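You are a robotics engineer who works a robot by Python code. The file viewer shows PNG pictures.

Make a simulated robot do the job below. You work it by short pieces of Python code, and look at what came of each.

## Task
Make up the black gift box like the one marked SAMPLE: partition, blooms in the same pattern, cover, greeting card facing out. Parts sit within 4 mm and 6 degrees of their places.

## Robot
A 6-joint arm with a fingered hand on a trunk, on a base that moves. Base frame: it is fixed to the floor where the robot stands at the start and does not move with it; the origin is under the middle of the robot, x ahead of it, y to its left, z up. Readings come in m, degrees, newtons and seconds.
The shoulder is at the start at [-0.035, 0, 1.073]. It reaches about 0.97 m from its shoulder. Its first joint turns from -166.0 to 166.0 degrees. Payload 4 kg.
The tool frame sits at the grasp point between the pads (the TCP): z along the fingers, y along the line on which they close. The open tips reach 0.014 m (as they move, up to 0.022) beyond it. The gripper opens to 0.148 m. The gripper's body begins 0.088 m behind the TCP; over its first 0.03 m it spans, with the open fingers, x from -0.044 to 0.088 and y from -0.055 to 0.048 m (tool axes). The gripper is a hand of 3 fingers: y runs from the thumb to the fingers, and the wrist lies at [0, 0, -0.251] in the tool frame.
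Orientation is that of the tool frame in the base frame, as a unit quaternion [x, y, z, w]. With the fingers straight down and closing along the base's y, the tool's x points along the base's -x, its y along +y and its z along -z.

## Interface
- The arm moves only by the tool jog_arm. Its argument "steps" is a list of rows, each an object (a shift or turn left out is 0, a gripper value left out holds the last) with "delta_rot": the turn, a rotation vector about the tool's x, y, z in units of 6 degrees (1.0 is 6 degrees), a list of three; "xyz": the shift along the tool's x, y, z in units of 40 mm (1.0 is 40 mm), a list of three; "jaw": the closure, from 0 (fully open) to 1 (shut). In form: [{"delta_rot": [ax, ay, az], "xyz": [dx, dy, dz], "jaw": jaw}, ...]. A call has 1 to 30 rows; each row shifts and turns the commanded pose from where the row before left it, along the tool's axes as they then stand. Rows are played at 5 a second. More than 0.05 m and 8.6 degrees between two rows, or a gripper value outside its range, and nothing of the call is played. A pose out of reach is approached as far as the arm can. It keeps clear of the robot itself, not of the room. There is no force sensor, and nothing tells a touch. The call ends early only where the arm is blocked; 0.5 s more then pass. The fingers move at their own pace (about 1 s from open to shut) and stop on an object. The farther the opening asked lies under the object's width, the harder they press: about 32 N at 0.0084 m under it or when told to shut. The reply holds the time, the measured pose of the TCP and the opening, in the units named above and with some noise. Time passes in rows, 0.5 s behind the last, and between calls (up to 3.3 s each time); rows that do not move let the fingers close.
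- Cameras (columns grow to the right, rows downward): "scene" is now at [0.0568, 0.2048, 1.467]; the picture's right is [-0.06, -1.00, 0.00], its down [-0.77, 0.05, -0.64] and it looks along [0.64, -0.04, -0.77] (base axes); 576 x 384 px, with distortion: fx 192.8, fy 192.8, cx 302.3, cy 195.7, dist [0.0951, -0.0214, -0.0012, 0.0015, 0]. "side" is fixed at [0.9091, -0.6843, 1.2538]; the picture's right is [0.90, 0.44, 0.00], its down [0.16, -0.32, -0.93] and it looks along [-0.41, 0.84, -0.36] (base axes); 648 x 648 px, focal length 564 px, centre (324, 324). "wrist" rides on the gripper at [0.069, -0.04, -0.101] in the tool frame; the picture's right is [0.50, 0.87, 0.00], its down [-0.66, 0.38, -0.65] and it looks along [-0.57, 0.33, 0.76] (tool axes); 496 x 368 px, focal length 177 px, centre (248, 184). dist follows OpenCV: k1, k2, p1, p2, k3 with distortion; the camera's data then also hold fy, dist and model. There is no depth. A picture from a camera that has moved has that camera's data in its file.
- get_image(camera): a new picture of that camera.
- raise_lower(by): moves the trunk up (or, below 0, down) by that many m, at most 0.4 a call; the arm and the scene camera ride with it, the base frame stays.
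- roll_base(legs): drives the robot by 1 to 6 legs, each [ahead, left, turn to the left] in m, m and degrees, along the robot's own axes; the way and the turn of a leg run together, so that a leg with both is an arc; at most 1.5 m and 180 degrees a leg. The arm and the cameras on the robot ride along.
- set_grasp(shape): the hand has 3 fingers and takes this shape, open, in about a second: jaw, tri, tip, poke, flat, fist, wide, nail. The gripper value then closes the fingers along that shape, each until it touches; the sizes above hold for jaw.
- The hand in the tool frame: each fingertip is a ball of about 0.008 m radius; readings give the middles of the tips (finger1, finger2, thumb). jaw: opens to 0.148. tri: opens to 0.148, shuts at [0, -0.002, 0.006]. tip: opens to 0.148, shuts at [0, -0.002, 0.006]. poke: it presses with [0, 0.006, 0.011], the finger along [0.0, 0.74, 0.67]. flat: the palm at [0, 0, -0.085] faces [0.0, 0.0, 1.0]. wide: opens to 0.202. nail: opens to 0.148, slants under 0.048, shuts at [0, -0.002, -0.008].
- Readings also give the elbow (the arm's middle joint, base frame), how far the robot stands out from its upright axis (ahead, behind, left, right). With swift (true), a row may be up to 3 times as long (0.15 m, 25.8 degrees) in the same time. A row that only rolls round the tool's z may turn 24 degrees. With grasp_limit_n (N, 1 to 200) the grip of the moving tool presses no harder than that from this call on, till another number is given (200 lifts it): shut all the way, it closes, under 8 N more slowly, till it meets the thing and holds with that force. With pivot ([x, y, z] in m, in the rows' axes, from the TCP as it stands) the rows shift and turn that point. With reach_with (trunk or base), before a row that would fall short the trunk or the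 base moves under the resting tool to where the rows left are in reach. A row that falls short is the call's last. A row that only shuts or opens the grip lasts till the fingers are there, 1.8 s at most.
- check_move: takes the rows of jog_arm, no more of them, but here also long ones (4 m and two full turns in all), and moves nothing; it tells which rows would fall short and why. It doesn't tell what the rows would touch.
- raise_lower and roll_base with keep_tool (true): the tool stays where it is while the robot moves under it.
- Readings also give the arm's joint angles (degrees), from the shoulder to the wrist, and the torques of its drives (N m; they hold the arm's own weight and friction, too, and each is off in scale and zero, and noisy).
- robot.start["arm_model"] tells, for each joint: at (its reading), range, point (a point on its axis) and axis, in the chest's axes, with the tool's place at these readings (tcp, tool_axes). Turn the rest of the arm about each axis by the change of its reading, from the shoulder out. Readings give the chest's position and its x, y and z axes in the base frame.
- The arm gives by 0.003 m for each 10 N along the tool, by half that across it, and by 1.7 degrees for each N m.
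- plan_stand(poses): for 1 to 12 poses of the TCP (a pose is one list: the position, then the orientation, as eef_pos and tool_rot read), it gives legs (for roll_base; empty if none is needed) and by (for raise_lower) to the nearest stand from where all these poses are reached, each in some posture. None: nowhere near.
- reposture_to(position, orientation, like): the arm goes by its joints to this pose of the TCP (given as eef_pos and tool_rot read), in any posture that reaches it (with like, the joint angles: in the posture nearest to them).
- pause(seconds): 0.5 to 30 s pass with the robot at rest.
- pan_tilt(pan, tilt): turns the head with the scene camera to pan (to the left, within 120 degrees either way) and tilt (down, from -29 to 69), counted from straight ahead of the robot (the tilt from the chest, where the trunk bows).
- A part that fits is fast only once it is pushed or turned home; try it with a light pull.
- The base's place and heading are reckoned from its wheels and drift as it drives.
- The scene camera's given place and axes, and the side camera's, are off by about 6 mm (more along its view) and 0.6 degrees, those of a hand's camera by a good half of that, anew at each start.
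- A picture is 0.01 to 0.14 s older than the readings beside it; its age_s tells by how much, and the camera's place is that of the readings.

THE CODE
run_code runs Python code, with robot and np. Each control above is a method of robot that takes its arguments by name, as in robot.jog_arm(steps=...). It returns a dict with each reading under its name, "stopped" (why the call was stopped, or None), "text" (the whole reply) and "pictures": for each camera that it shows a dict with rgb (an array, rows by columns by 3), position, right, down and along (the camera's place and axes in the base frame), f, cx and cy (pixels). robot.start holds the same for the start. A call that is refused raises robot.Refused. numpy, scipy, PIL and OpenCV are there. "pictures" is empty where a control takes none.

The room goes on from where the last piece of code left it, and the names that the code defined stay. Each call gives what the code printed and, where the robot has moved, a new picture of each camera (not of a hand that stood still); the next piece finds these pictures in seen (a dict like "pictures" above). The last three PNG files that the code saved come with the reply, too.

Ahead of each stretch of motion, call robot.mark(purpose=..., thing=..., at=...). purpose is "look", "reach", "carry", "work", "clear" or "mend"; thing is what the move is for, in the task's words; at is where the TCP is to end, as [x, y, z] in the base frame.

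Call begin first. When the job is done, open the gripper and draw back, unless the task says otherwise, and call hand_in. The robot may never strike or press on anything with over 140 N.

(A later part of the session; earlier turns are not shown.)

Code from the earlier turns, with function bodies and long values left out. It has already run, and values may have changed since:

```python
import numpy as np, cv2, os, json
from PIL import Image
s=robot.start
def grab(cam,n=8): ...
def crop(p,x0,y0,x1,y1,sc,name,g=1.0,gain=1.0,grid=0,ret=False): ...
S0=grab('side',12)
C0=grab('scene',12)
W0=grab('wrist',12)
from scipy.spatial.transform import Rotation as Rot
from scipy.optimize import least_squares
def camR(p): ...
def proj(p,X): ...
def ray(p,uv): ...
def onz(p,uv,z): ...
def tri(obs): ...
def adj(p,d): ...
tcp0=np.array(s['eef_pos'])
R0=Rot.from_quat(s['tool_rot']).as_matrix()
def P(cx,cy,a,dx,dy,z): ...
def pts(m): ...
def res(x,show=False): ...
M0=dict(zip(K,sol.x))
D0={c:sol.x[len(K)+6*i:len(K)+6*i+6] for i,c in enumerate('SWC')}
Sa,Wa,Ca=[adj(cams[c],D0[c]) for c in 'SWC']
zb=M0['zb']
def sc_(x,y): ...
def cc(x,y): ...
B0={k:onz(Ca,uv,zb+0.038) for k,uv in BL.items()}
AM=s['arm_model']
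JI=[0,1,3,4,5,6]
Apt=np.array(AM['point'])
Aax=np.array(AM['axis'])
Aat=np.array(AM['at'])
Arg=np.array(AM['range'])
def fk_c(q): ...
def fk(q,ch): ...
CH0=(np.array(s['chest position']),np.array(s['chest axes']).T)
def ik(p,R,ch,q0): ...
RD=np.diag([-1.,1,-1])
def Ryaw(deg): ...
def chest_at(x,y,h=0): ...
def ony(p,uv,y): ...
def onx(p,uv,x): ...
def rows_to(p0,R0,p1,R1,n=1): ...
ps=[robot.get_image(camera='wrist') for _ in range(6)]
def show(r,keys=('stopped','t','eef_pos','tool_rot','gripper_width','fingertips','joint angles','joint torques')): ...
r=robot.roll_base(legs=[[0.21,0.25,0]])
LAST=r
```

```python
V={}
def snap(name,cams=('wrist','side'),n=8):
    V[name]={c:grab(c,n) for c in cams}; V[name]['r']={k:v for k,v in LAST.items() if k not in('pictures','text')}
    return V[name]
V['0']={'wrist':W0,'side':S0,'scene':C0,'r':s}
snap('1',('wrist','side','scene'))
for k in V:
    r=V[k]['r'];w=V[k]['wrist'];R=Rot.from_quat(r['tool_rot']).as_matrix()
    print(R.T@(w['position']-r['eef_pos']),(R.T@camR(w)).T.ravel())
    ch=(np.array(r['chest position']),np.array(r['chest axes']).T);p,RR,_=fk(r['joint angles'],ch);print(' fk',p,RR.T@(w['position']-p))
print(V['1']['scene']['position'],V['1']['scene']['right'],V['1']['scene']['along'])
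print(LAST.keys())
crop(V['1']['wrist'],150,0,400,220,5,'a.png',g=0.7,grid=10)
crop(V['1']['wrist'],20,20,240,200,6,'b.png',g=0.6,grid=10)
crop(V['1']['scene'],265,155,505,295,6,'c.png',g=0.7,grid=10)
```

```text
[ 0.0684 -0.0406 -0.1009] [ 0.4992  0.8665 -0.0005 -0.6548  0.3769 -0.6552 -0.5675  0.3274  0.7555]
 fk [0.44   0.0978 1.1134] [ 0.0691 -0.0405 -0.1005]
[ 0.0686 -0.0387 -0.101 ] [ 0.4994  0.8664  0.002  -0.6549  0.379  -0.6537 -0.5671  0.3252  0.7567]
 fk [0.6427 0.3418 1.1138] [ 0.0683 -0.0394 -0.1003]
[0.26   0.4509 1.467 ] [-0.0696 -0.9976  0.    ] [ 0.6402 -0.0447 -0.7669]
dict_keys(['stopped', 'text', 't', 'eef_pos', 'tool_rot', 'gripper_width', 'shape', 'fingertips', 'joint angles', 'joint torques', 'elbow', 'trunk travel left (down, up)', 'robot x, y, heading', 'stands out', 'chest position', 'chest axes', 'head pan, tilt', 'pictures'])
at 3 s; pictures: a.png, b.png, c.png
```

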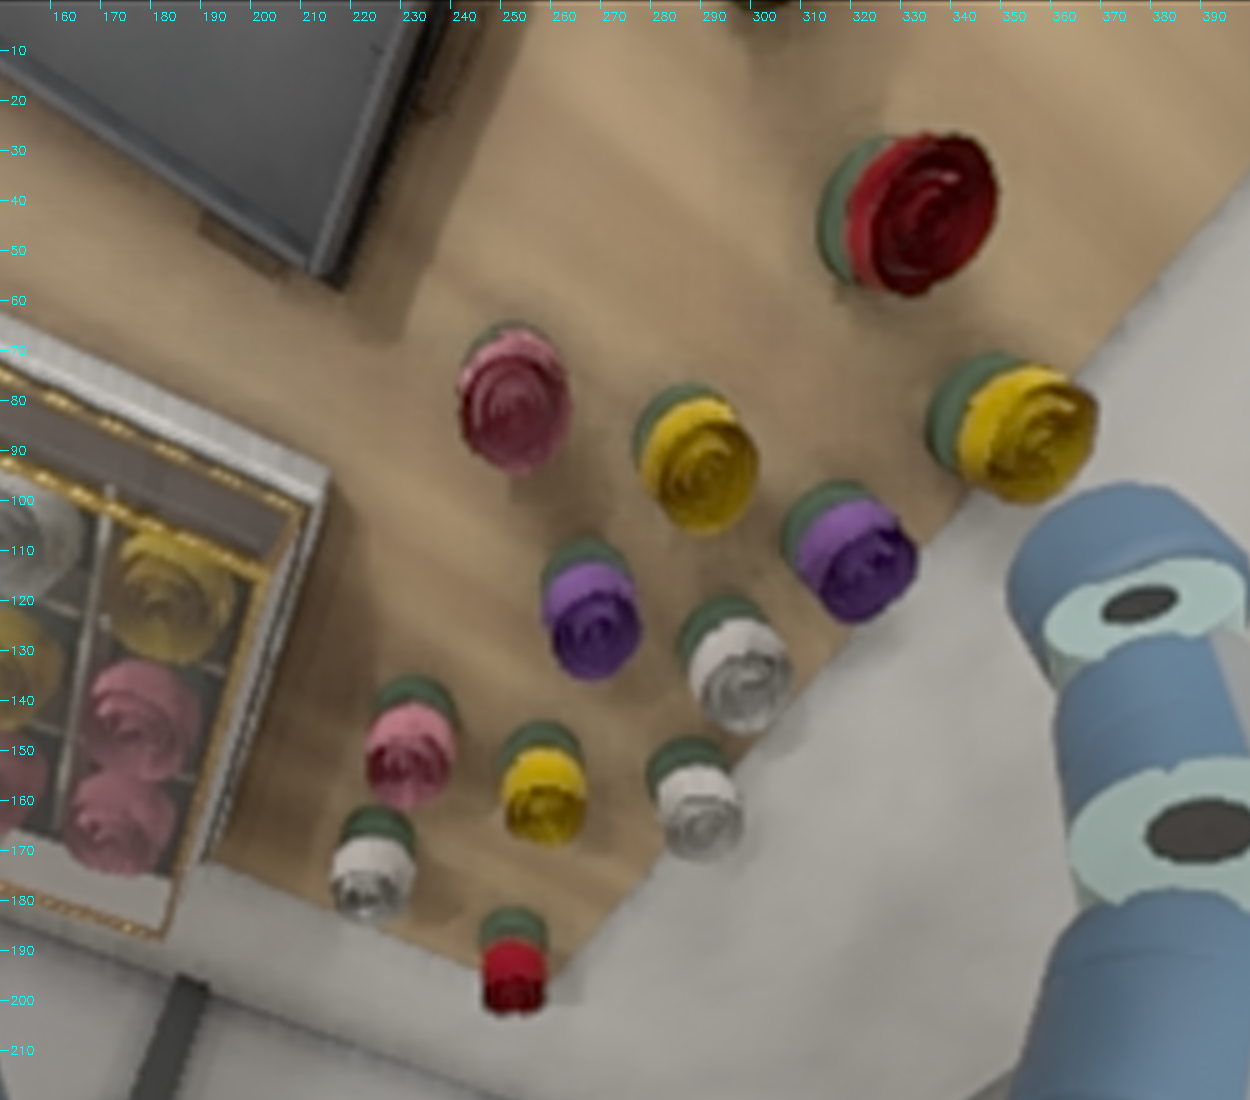

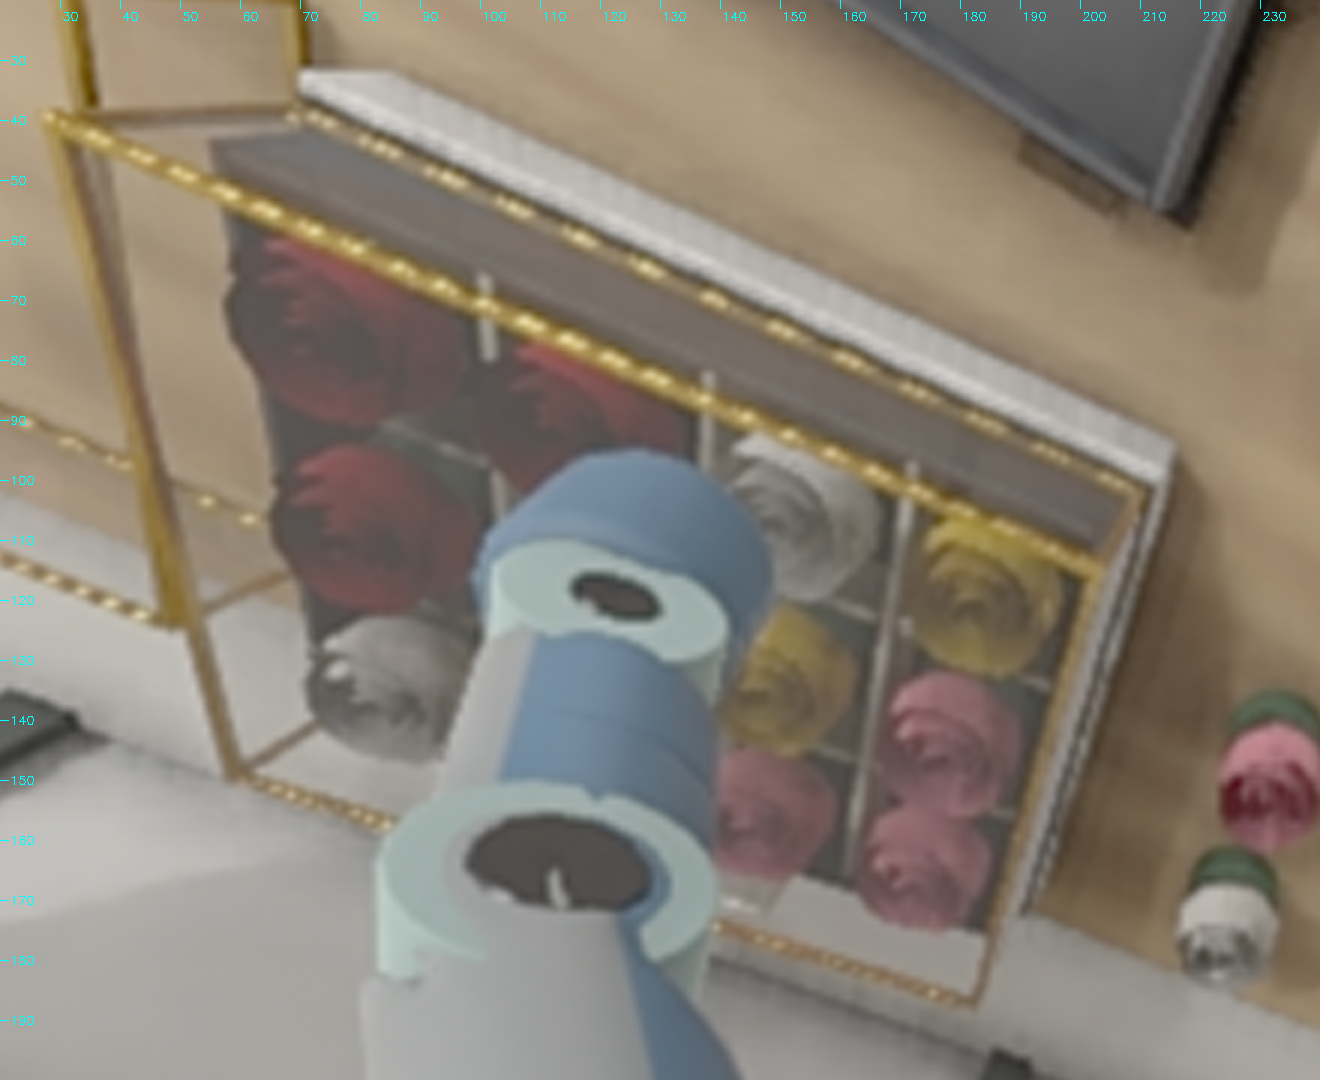

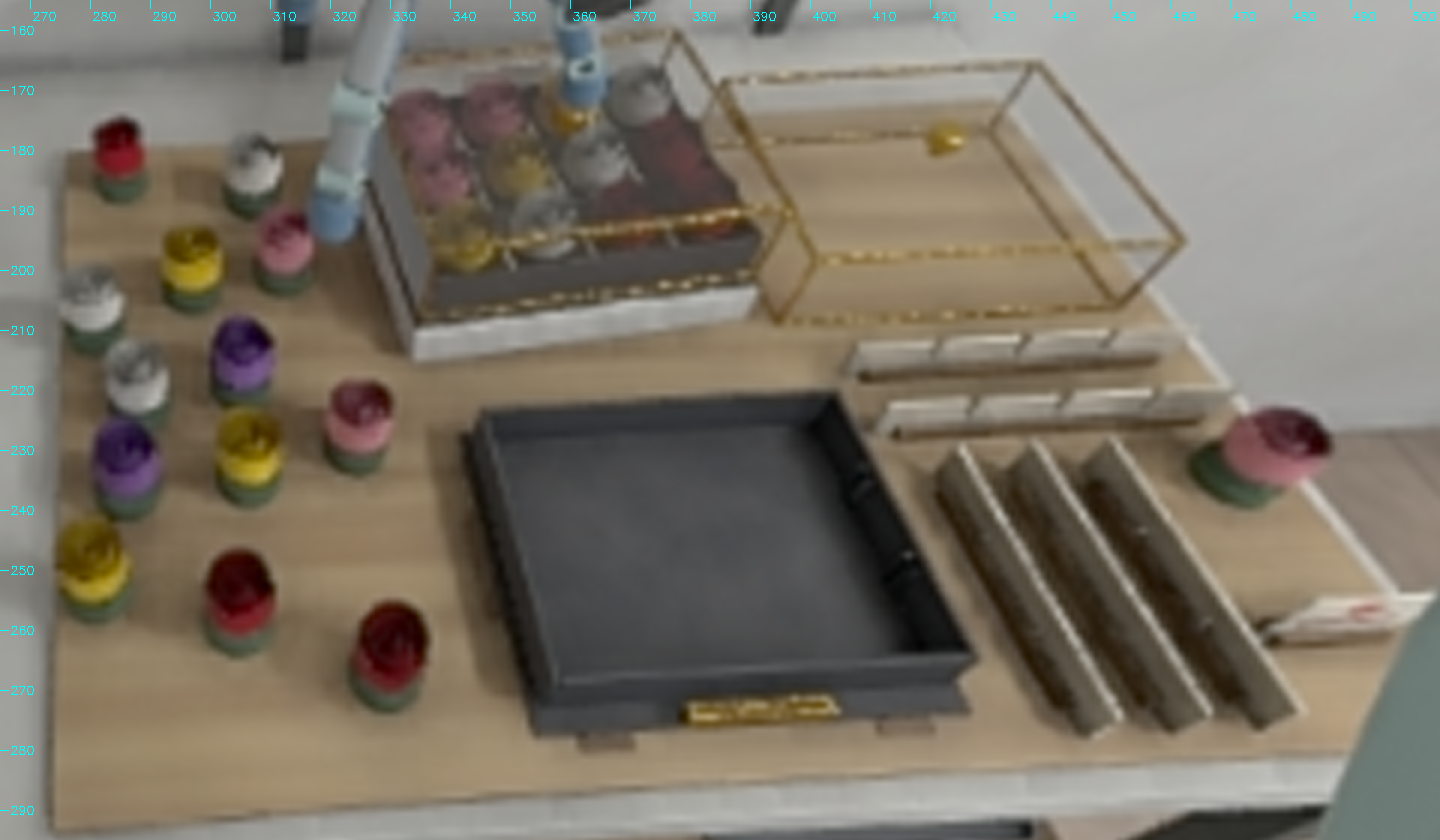

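```python
from scipy.spatial.transform import Slerp
a30=np.radians(30); tl=np.arccos(0.7557)
CT_p=np.array([0.069,-0.0398,-0.1008])
al=np.array([-np.sin(tl)*np.cos(a30),np.sin(tl)*np.sin(a30),np.cos(tl)]); rt=np.array([np.sin(a30),np.cos(a30),0])
CT_R=np.array([rt,np.cross(al,rt),al]).T
def tool_from_cam(w):
    R=camR(w)@CT_R.T; return np.array(w['position'])-R@CT_p,R
def now():
    return tool_from_cam(robot.get_image(camera='wrist')['pictures']['wrist'])
def ypr(R): return Rot.from_matrix(R@RD.T).as_euler('xyz',degrees=True)
JAW=0.0; LOG=[]
def jaw_for(w): return float(np.clip(1-w/0.148,0,1))
def plan(p0,R0,j0,wps,acc=0.012,w=7.5):
    # wps: dicts p,R,jaw,v (m per row up to this point),b (corner radius)
    Ps=[np.array(p0,float)];Rs=[R0];Js=[j0];Vs=[];Bs=[0]
    for x in wps:
        Ps.append(np.array(x.get('p',Ps[-1]),float));Rs.append(x.get('R',Rs[-1]));Js.append(x.get('jaw',Js[-1]));Vs.append(x.get('v',0.04));Bs.append(x.get('b',0.03))
    n=len(wps);L=[np.linalg.norm(Ps[i+1]-Ps[i]) for i in range(n)]
    N=200;u=np.linspace(0,n,n*N+1);Pd=np.array([np.interp(u,range(n+1),[p[k] for p in Ps]) for k in range(3)]).T
    for i in range(1,n):
        b=min(Bs[i],0.5*L[i-1] if i>1 else 0.95*L[i-1],0.5*L[i] if i<n-1 else 0.95*L[i])
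        if b<1e-4: continue
        u0=i-b/L[i-1];u1=i+b/L[i];A=Ps[i]+(Ps[i-1]-Ps[i])*b/L[i-1];C=Ps[i]+(Ps[i+1]-Ps[i])*b/L[i]
        k=(u>=u0)&(u<=u1);t=np.interp(u[k],[u0,i,u1],[0,.5,1])[:,None];Pd[k]=(1-t)**2*A+2*t*(1-t)*Ps[i]+t*t*C
    sl=Slerp(range(n+1),Rot.from_matrix(Rs));Rd=sl(u)
    ds=np.linalg.norm(np.diff(Pd,axis=0),axis=1);da=np.degrees((Rd[:-1].inv()*Rd[1:]).magnitude())
    vm=np.repeat(Vs,N);ds=np.maximum(np.maximum(ds,da/w*vm),1e-7)
    v=np.r_[0,np.minimum(vm[:-1],vm[1:]),0]
    for i in range(len(ds)): v[i+1]=min(v[i+1],np.sqrt(v[i]**2+2*acc*ds[i]))
    for i in range(len(ds)-1,-1,-1): v[i]=min(v[i],np.sqrt(v[i+1]**2+2*acc*ds[i]))
    T=np.r_[0,np.cumsum(2*ds/(v[:-1]+v[1:]))];m=max(1,int(np.ceil(T[-1]-1e-6)));uu=np.interp(np.linspace(0,T[-1],m+1)[1:],T,u)
    return [(np.array([np.interp(x,u,Pd[:,k]) for k in range(3)]),sl(min(x,n)).as_matrix(),float(np.interp(x,range(n+1),Js))) for x in uu]
def mkrows(p,R,traj):
    out=[]
    for pn,Rn,j in traj:
        out.append({'xyz':(R.T@(pn-p)/0.04).tolist(),'delta_rot':(np.degrees(Rot.from_matrix(R.T@Rn).as_rotvec())/6).tolist(),'jaw':j});p,R=pn,Rn
    return out
def go(wps,tail=(),check=False,quiet=False,start=None,**kw):
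    global JAW,LAST,CMD
    p,R=now() if start is None else start
    traj=plan(p,R,JAW,wps) if wps else []
    e=traj[-1] if traj else (p,R,JAW)
    traj+=[(e[0],e[1],j) for j in tail]
    rows=mkrows(p,R,traj)
    if check: print(len(rows),robot.check_move(steps=rows[:30])['text']); return traj
    for i in range(0,len(rows),30):
        LAST=robot.jog_arm(steps=rows[i:i+30],**kw)
        if LAST['stopped']: print('STOPPED',LAST['stopped']);break
    JAW=traj[-1][2];CMD=traj[-1][:2]
    pm,Rm=now();LOG.append(({k:v for k,v in LAST.items() if k not in('pictures','text')},pm,Rm))
    if not quiet: print(len(rows),'rows; t',LAST['t'],'tcp',pm,'err mm',np.round((pm-CMD[0])*1000,1),'rpy',np.round(ypr(Rm),2),'eef',LAST['eef_pos'],'w',LAST['gripper_width'],LAST['fingertips'],'q',LAST['joint angles'],'tq',LAST['joint torques'],'chest',LAST['chest position'])
    return LAST
print(now())
wp=[dict(p=[0.575,0.205,0.975],R=Ryaw(-90))]
go(wp,check=True)
robot.mark(purpose='reach',thing='long partition strip',at=[0.575,0.205,0.975])
go(wp); snap('2',('wrist','side'))
crop(V['2']['wrist'],0,0,496,300,3,'a.png',g=0.55,grid=20)
```

```text
(array([0.6432, 0.3423, 1.1133]), array([[-1.    ,  0.0047, -0.0004],
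       [ 0.0047,  1.    , -0.0005],
       [ 0.0004, -0.0005, -1.    ]]))
16 every row is in reach
fingertips at the last pose, as now bent (base frame): [[0.615, 0.276, 0.969], [0.615, 0.134, 0.969], [0.492, 0.205, 0.969]]
16 rows; t 6.7 tcp [0.5737 0.2031 0.9744] err mm [-1.3 -1.9 -0.6] rpy [  0.04   0.23 -90.11] eef [0.5738, 0.2052, 0.9747] w 0.1478 [[0.0706, 0.0413, 0.0055], [-0.0712, 0.0412, 0.0059], [0.0006, -0.0819, 0.0057]] q [6.2, 4.1, 0.0, 118.1, 1.6, 48.1, -7.4] tq [-0.1, -11.79, 0.2, -6.55, -0.02, 0.08, -0.01] chest [0.1381, 0.2466, 1.0783]
at 7 s; pictures: scene, wrist, side, a.png
```

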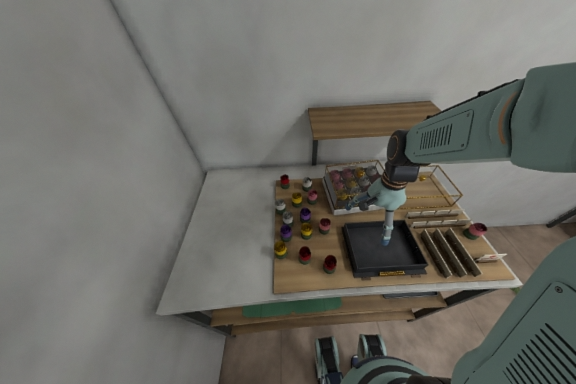

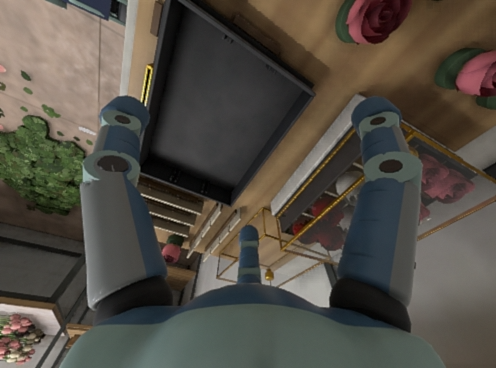

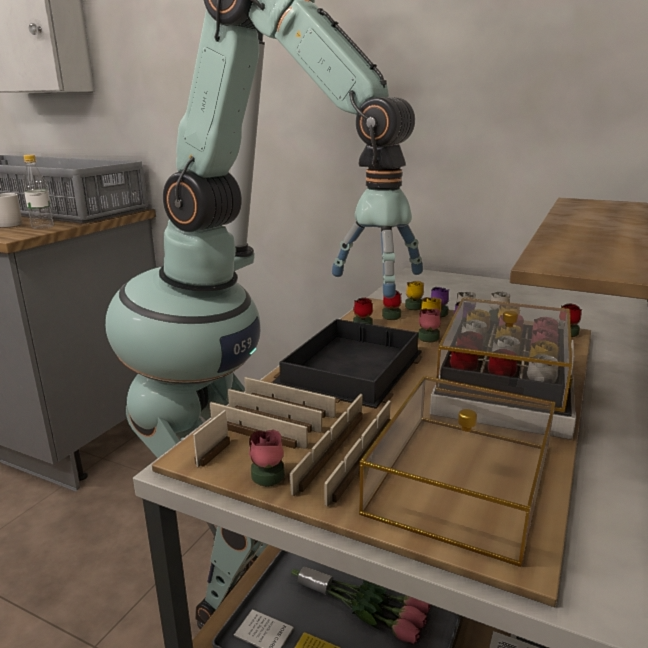

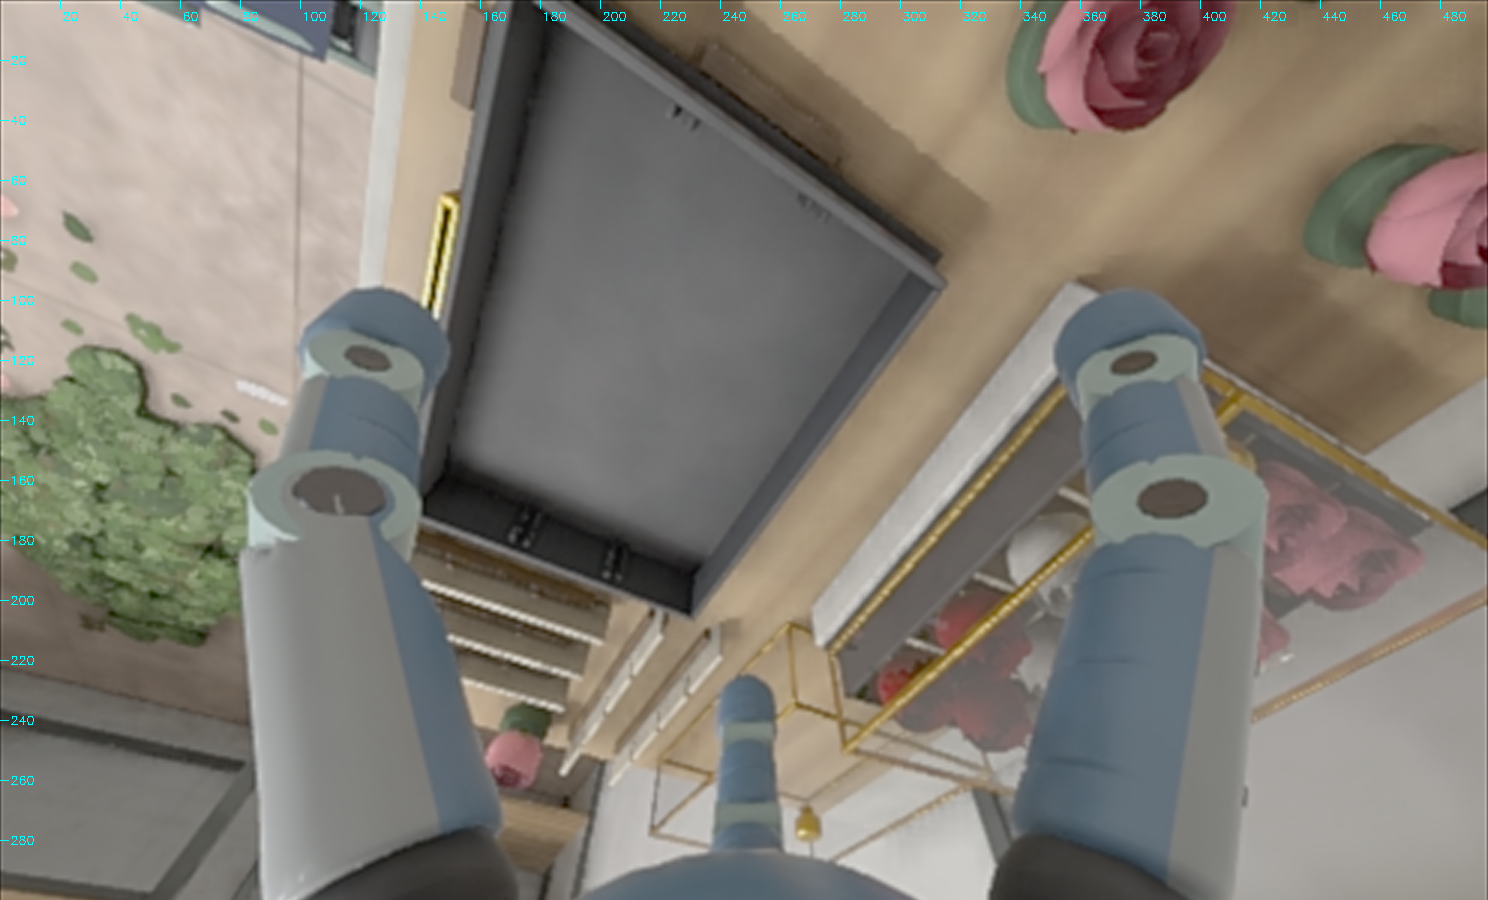

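```python
for k in V:
    r=V[k]['r'];w=V[k]['wrist'];R=Rot.from_quat(r['tool_rot']).as_matrix()
    ch=(np.array(r['chest position']),np.array(r['chest axes']).T);p,RR,_=fk(r['joint angles'],ch)
    pc,Rc=tool_from_cam(w)
    print(k,'fk',p,ypr(RR),'eef',r['eef_pos'],ypr(R),'cam',pc,ypr(Rc))
g=robot.get_image(camera='wrist');print(g['taken'],{k:v for k,v in g['pictures']['wrist'].items() if k!='rgb'})
print({k:v for k,v in LAST['pictures'].get('wrist',{}).items() if k!='rgb'})
w=V['2']['wrist']
crop(w,205,15,320,105,12,'a.png',g=0.5,grid=10)
crop(w,135,145,250,215,12,'b.png',g=0.45,grid=10)
crop(V['2']['side'],345,315,405,355,20,'c.png',g=0.45,grid=5)
```

```text
0 fk [0.44   0.0978 1.1134] [ 0.0028 -0.0568 -0.059 ] eef [0.4391, 0.0981, 1.1129] [0.     0.     0.1146] cam [0.4398 0.0973 1.113 ] [ 0.0322 -0.0021  0.0608]
1 fk [0.6427 0.3418 1.1138] [ 0.0017 -0.0506 -0.3791] eef [0.6429, 0.3415, 1.1132] [ 0.1146  0.0002 -0.2292] cam [0.6432 0.3423 1.1133] [-0.0279  0.0214 -0.2671]
2 fk [0.5745 0.204  0.9749] [  0.0743   0.1396 -90.0984] eef [0.5738, 0.2052, 0.9747] [  0.0804   0.2433 -90.324 ] cam [0.5737 0.2031 0.9744] [  0.0391   0.2331 -90.1085]
 {'position': array([0.534 , 0.2718, 1.0755]), 'right': array([0.867 , 0.4984, 0.0026]), 'down': array([ 0.3761, -0.6578,  0.6525]), 'along': array([ 0.3269, -0.5647, -0.7578]), 'f': 177.2, 'cx': 248.0, 'cy': 184.0, 'age_s': 0.045}
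{}
at 7 s; pictures: a.png, b.png, c.png
```

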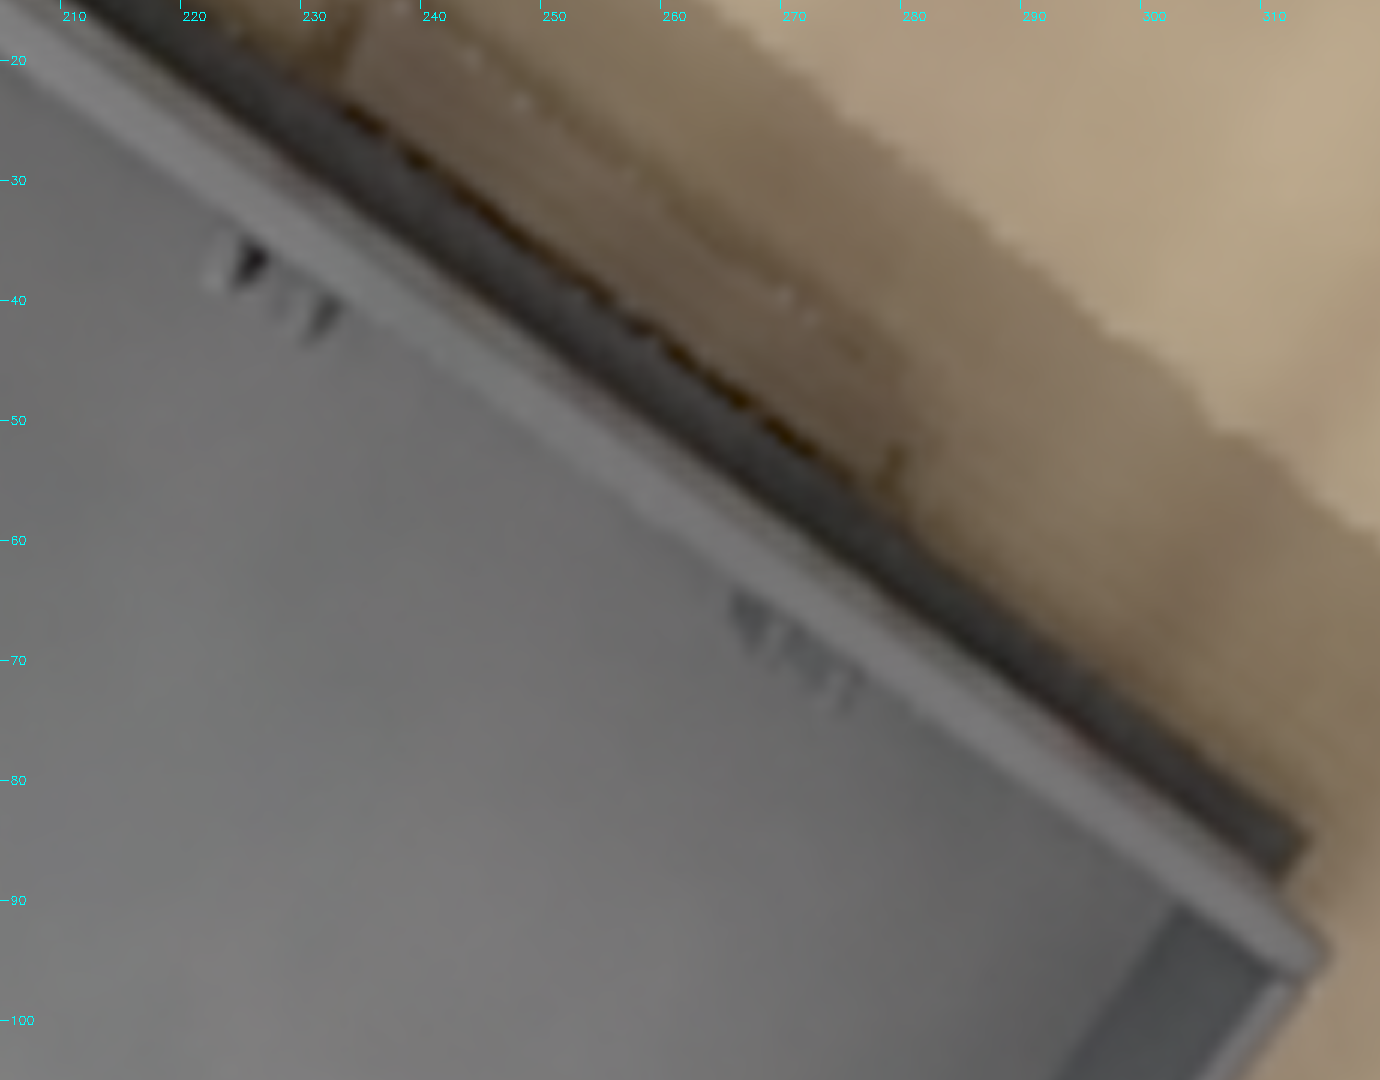

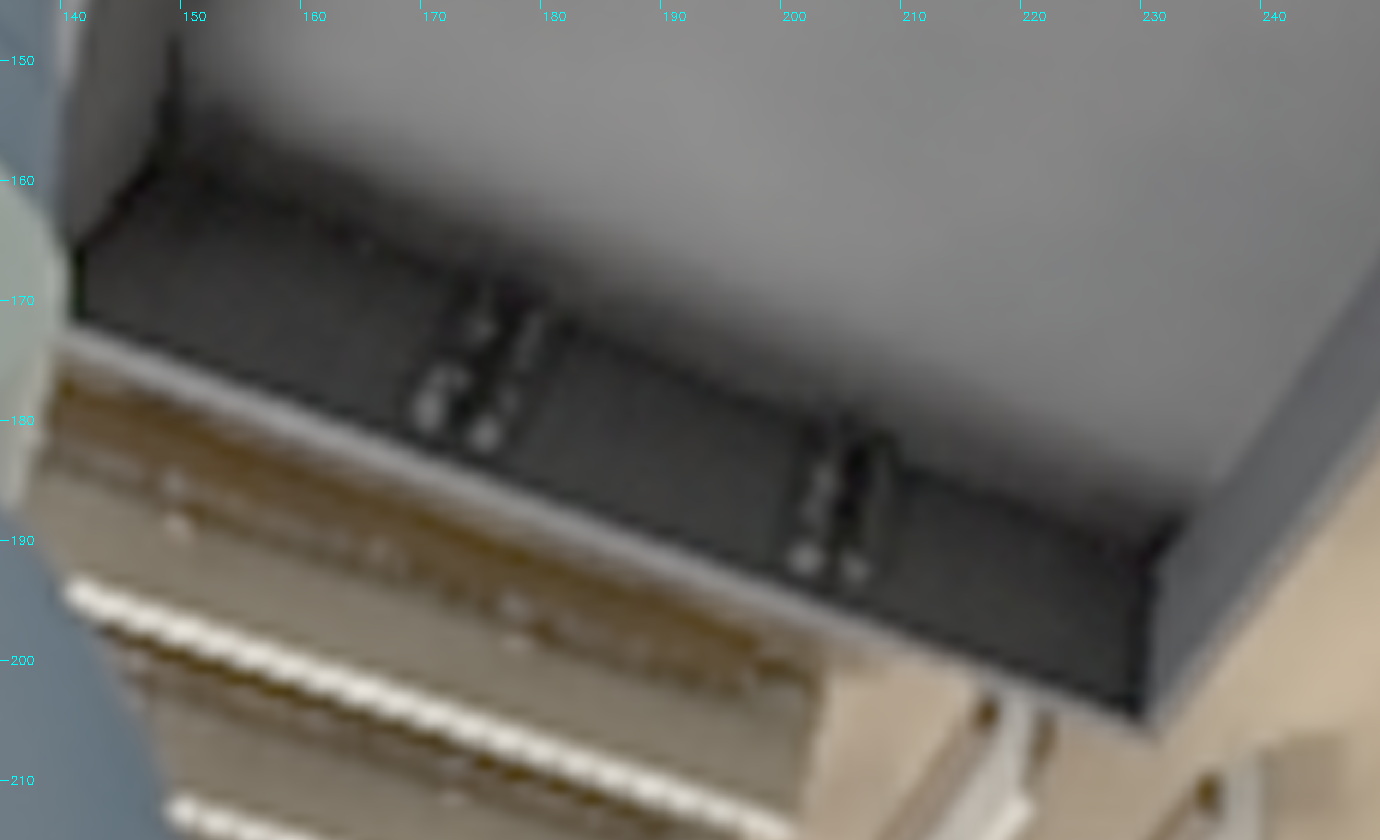

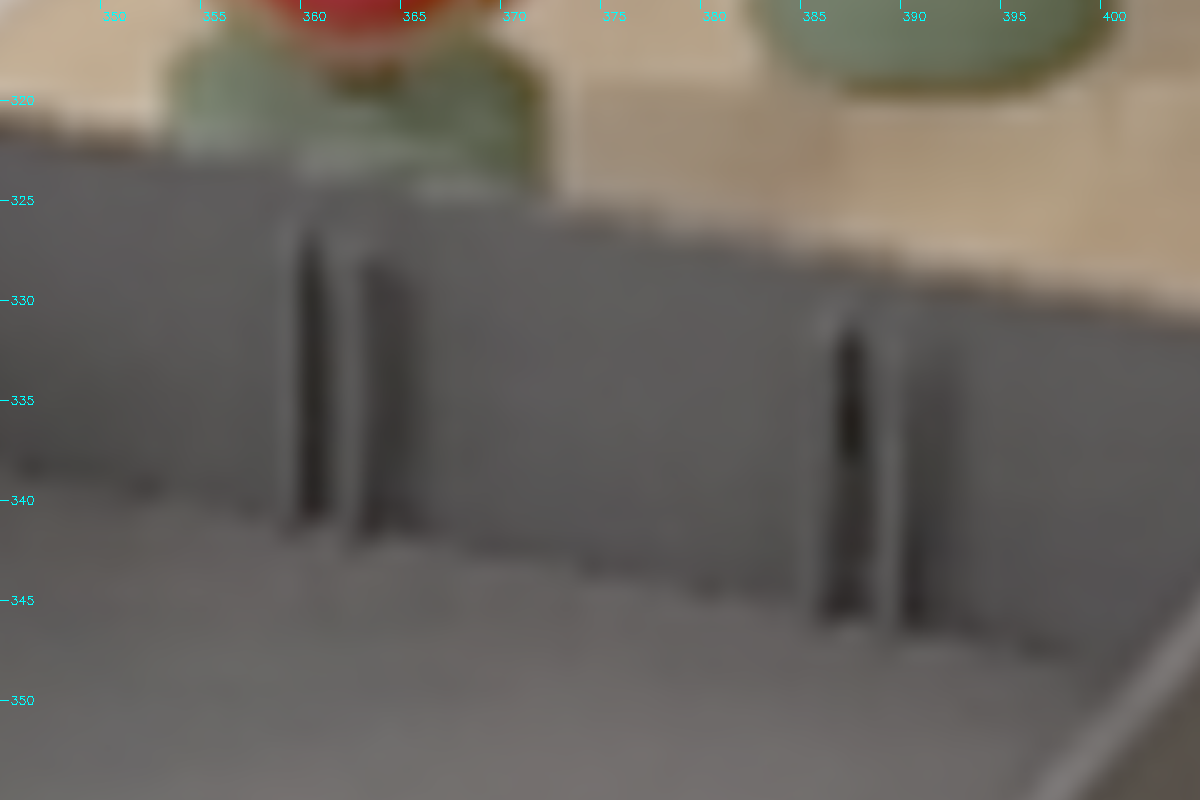

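```python
from scipy.ndimage import map_coordinates, gaussian_filter1d
def Rz(a): return Rot.from_euler('z',a).as_matrix()
def cub_edges(c,R,h,sel='all'):
    E=[]
    for ax in range(3):
        o=[i for i in range(3) if i!=ax]
        for s1 in(-1,1):
            for s2 in(-1,1):
                a=np.zeros(3);a[o[0]]=s1*h[o[0]];a[o[1]]=s2*h[o[1]];b=a.copy();a[ax]=-h[ax];b[ax]=h[ax]
                if sel=='nobottom' and ax!=2 and a[2]<0: continue
                if sel=='top' and not(ax!=2 and a[2]>0): continue
                if sel=='vert' and ax!=2: continue
                if sel=='bottom' and not(ax!=2 and a[2]<0): continue
                E.append((c+R@a,c+R@b))
    return E
def box_geo(m):
    R=Rz(m['ba']);c=np.array([m['bx'],m['by'],m['zb']]);t=m['bt'];W=m['bw']/2;L=m['bl']/2;H=m['bh'];f=m['bf']
    C=[(c+R@np.array(p),R,np.array(h)) for p,h in[([W-t/2,0,H/2],[t/2,L,H/2]),([-W+t/2,0,H/2],[t/2,L,H/2]),([0,L-t/2,H/2],[W,t/2,H/2]),([0,-L+t/2,H/2],[W,t/2,H/2])]]
    cc_=c+[0,0,(H+f)/2]
    E=cub_edges(cc_,R,[W,L,(H-f)/2],'nobottom')+cub_edges(cc_,R,[W-t,L-t,(H-f)/2],'top')
    return C,E
def strip_geo(c,R,L,H,t,slots=(),top=True,sel='nobottom',sw=0.004):
    # local x along the length, z up; c = middle of the top edge
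    h=np.array([L/2,t/2,H/2]);cc_=c-R[:,2]*H/2
    return [(cc_,R,h)],cub_edges(cc_,R,h,sel)
def hit(C,o,X,eps=2e-4):
    out=np.zeros(len(X),bool)
    for c,R,h in C:
        oo=R.T@(o-c);d=(X-o)@R;d=np.where(abs(d)<1e-12,1e-12,d);hh=h-eps
        t1=(-hh-oo)/d;t2=(hh-oo)/d;tn=np.minimum(t1,t2).max(1);tf=np.maximum(t1,t2).min(1)
        out|=(tn<tf)&(tn<1)&(tf>0)
    return out
def overlay(p,E,x0,y0,x1,y1,sc,name,C=None,g=0.6,pts=None,ret=False,grid=10,marks=None):
    im=crop(p,x0,y0,x1,y1,sc,name,g=g,grid=grid,ret=True)
    for a,b in E:
        n=int(max(3,np.linalg.norm(np.diff(proj(p,[a,b]),axis=0))*sc/7));n=min(n,600);X=a+np.linspace(0,1,n)[:,None]*(b-a)
        ok=((X-p['position'])@p['along']>0.01)
        if C: ok&=~hit(C,p['position'],X)
        for u in (proj(p,X)[ok]-(x0,y0))*sc: cv2.circle(im,(int(u[0]),int(u[1])),1,(255,0,255),-1) if abs(u).max()<1e4 else 0
    if pts is not None:
        for u in (np.array(pts).reshape(-1,2)-(x0,y0))*sc: cv2.circle(im,(int(u[0]),int(u[1])),2,(0,255,0),-1)
    if marks is not None:
        for u in (proj(p,marks)-(x0,y0))*sc: cv2.drawMarker(im,(int(u[0]),int(u[1])),(0,255,255),cv2.MARKER_CROSS,12,1)
    if ret: return im
    Image.fromarray(im).save(name)
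M=dict(M0);M.update(bt=0.003,bf=0.003,st=0.003,kt=0.003)
def scene_geo(m,skip=()):
    G={'box':box_geo(m)};zb=m['zb']
    for k in('s1','s2','s3'): G[k]=strip_geo(np.array([m[k+'x'],m[k+'y'],zb+m['sh']]),Rz(m[k+'a']),m['sl'],m['sh'],m['st'])
    for k in('l1','l2'): G[k]=strip_geo(np.array([m[k+'x'],m[k+'y'],zb+m['sh']]),Rz(m[k+'a']+np.pi/2),m['ll'],m['sh'],m['st'])
    G['k']=strip_geo(np.array([m['kx'],m['ky'],zb+m['kh']]),Rz(m['ka']+np.pi/2),m['kl'],m['kh'],m['kt'])
    return {k:v for k,v in G.items() if k not in skip}
def flat(G): return sum([g[0] for g in G.values()],[]),sum([g[1] for g in G.values()],[])
C,E=flat(scene_geo(M))
overlay(adj(V['2']['wrist'],D0['W']),E,125,0,330,280,5,'a.png',C)
overlay(adj(V['1']['scene'],D0['C']),E,335,200,505,290,8,'b.png',C)
```

```text
at 7 s; pictures: a.png, b.png
```

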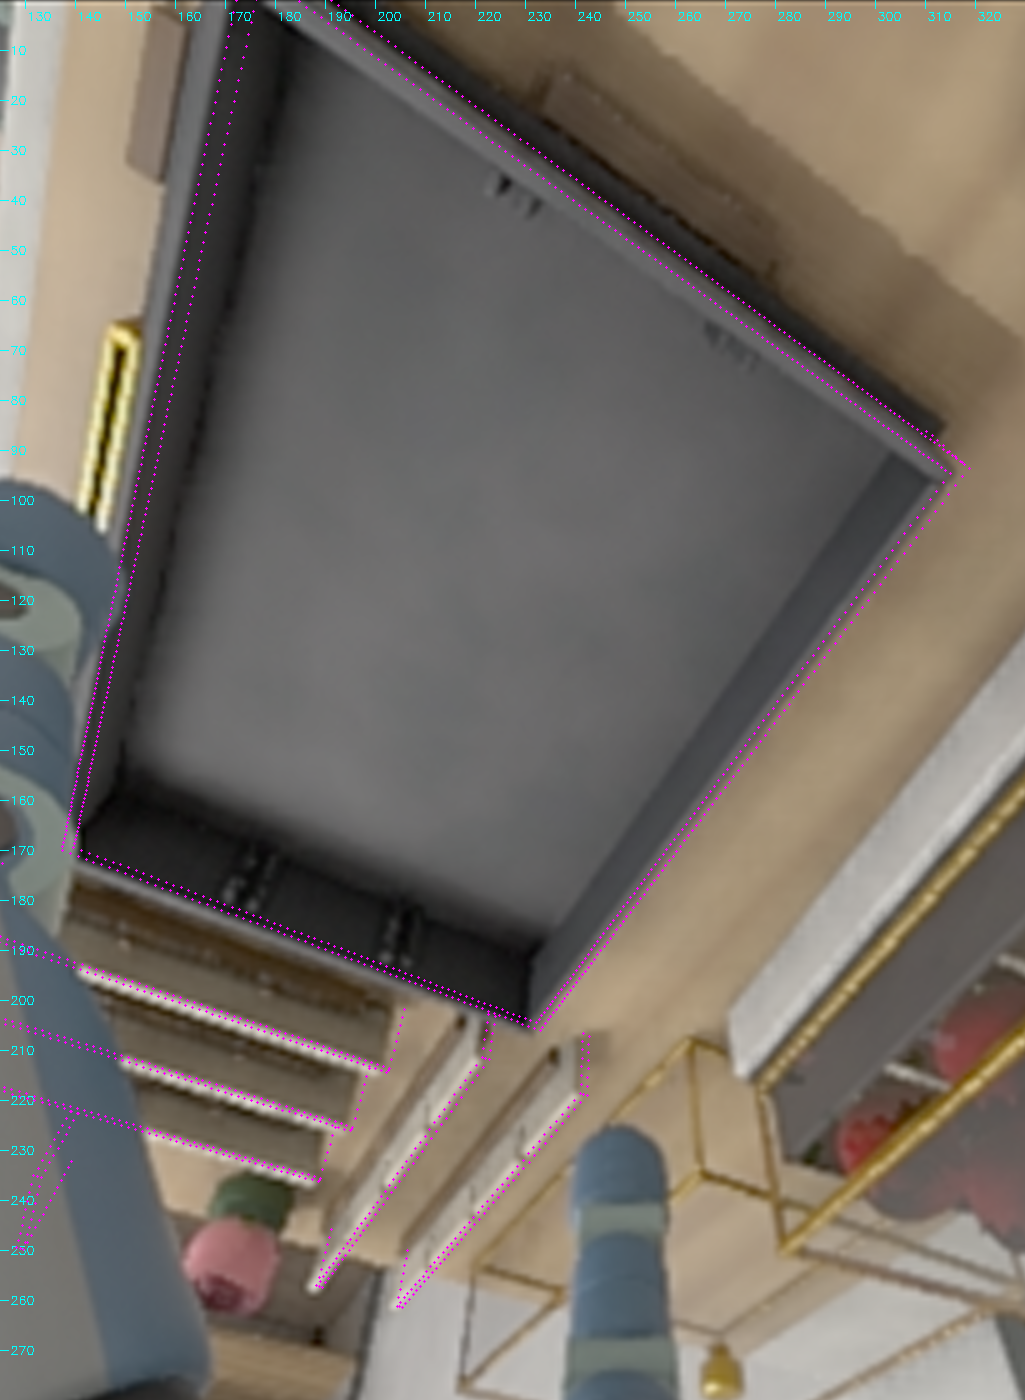

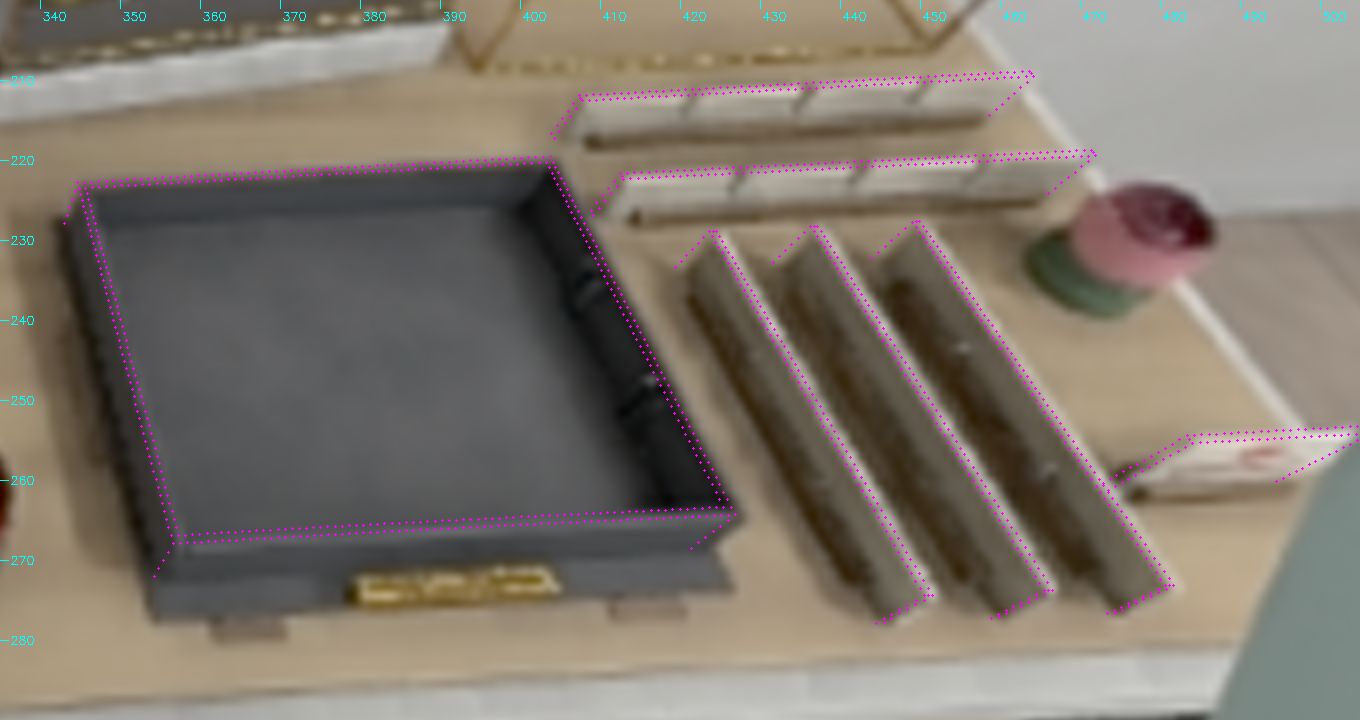

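```python
robot.mark(purpose='reach',thing='long partition strip',at=[0.6235,-0.092,0.89])
go([dict(p=[0.6235,-0.092,0.94],jaw=jaw_for(0.034),b=0.045),dict(p=[0.6235,-0.092,0.89],v=0.025)])
snap('3',('wrist','side','scene'))
overlay(adj(V['3']['wrist'],D0['W']),E,0,0,496,330,3,'a.png',C,grid=20)
crop(V['3']['side'],270,290,420,520,5,'b.png',g=0.7,grid=10)
```

```text
12 rows; t 9.6 tcp [ 0.625  -0.0896  0.8905] err mm [1.5 2.4 0.5] rpy [ -0.02   0.23 -90.01] eef [0.6235, -0.0892, 0.8904] w 0.0306 [[0.0124, 0.0074, 0.003], [-0.0117, 0.0073, 0.0021], [0.0, -0.0191, 0.0025]] q [37.3, 33.3, 0.0, 87.9, 7.8, 51.3, -42.0] tq [2.43, -20.22, 0.37, -6.27, 0.01, -0.07, -0.1] chest [0.1381, 0.2467, 1.0783]
at 10 s; pictures: scene, wrist, side, a.png, b.png
```

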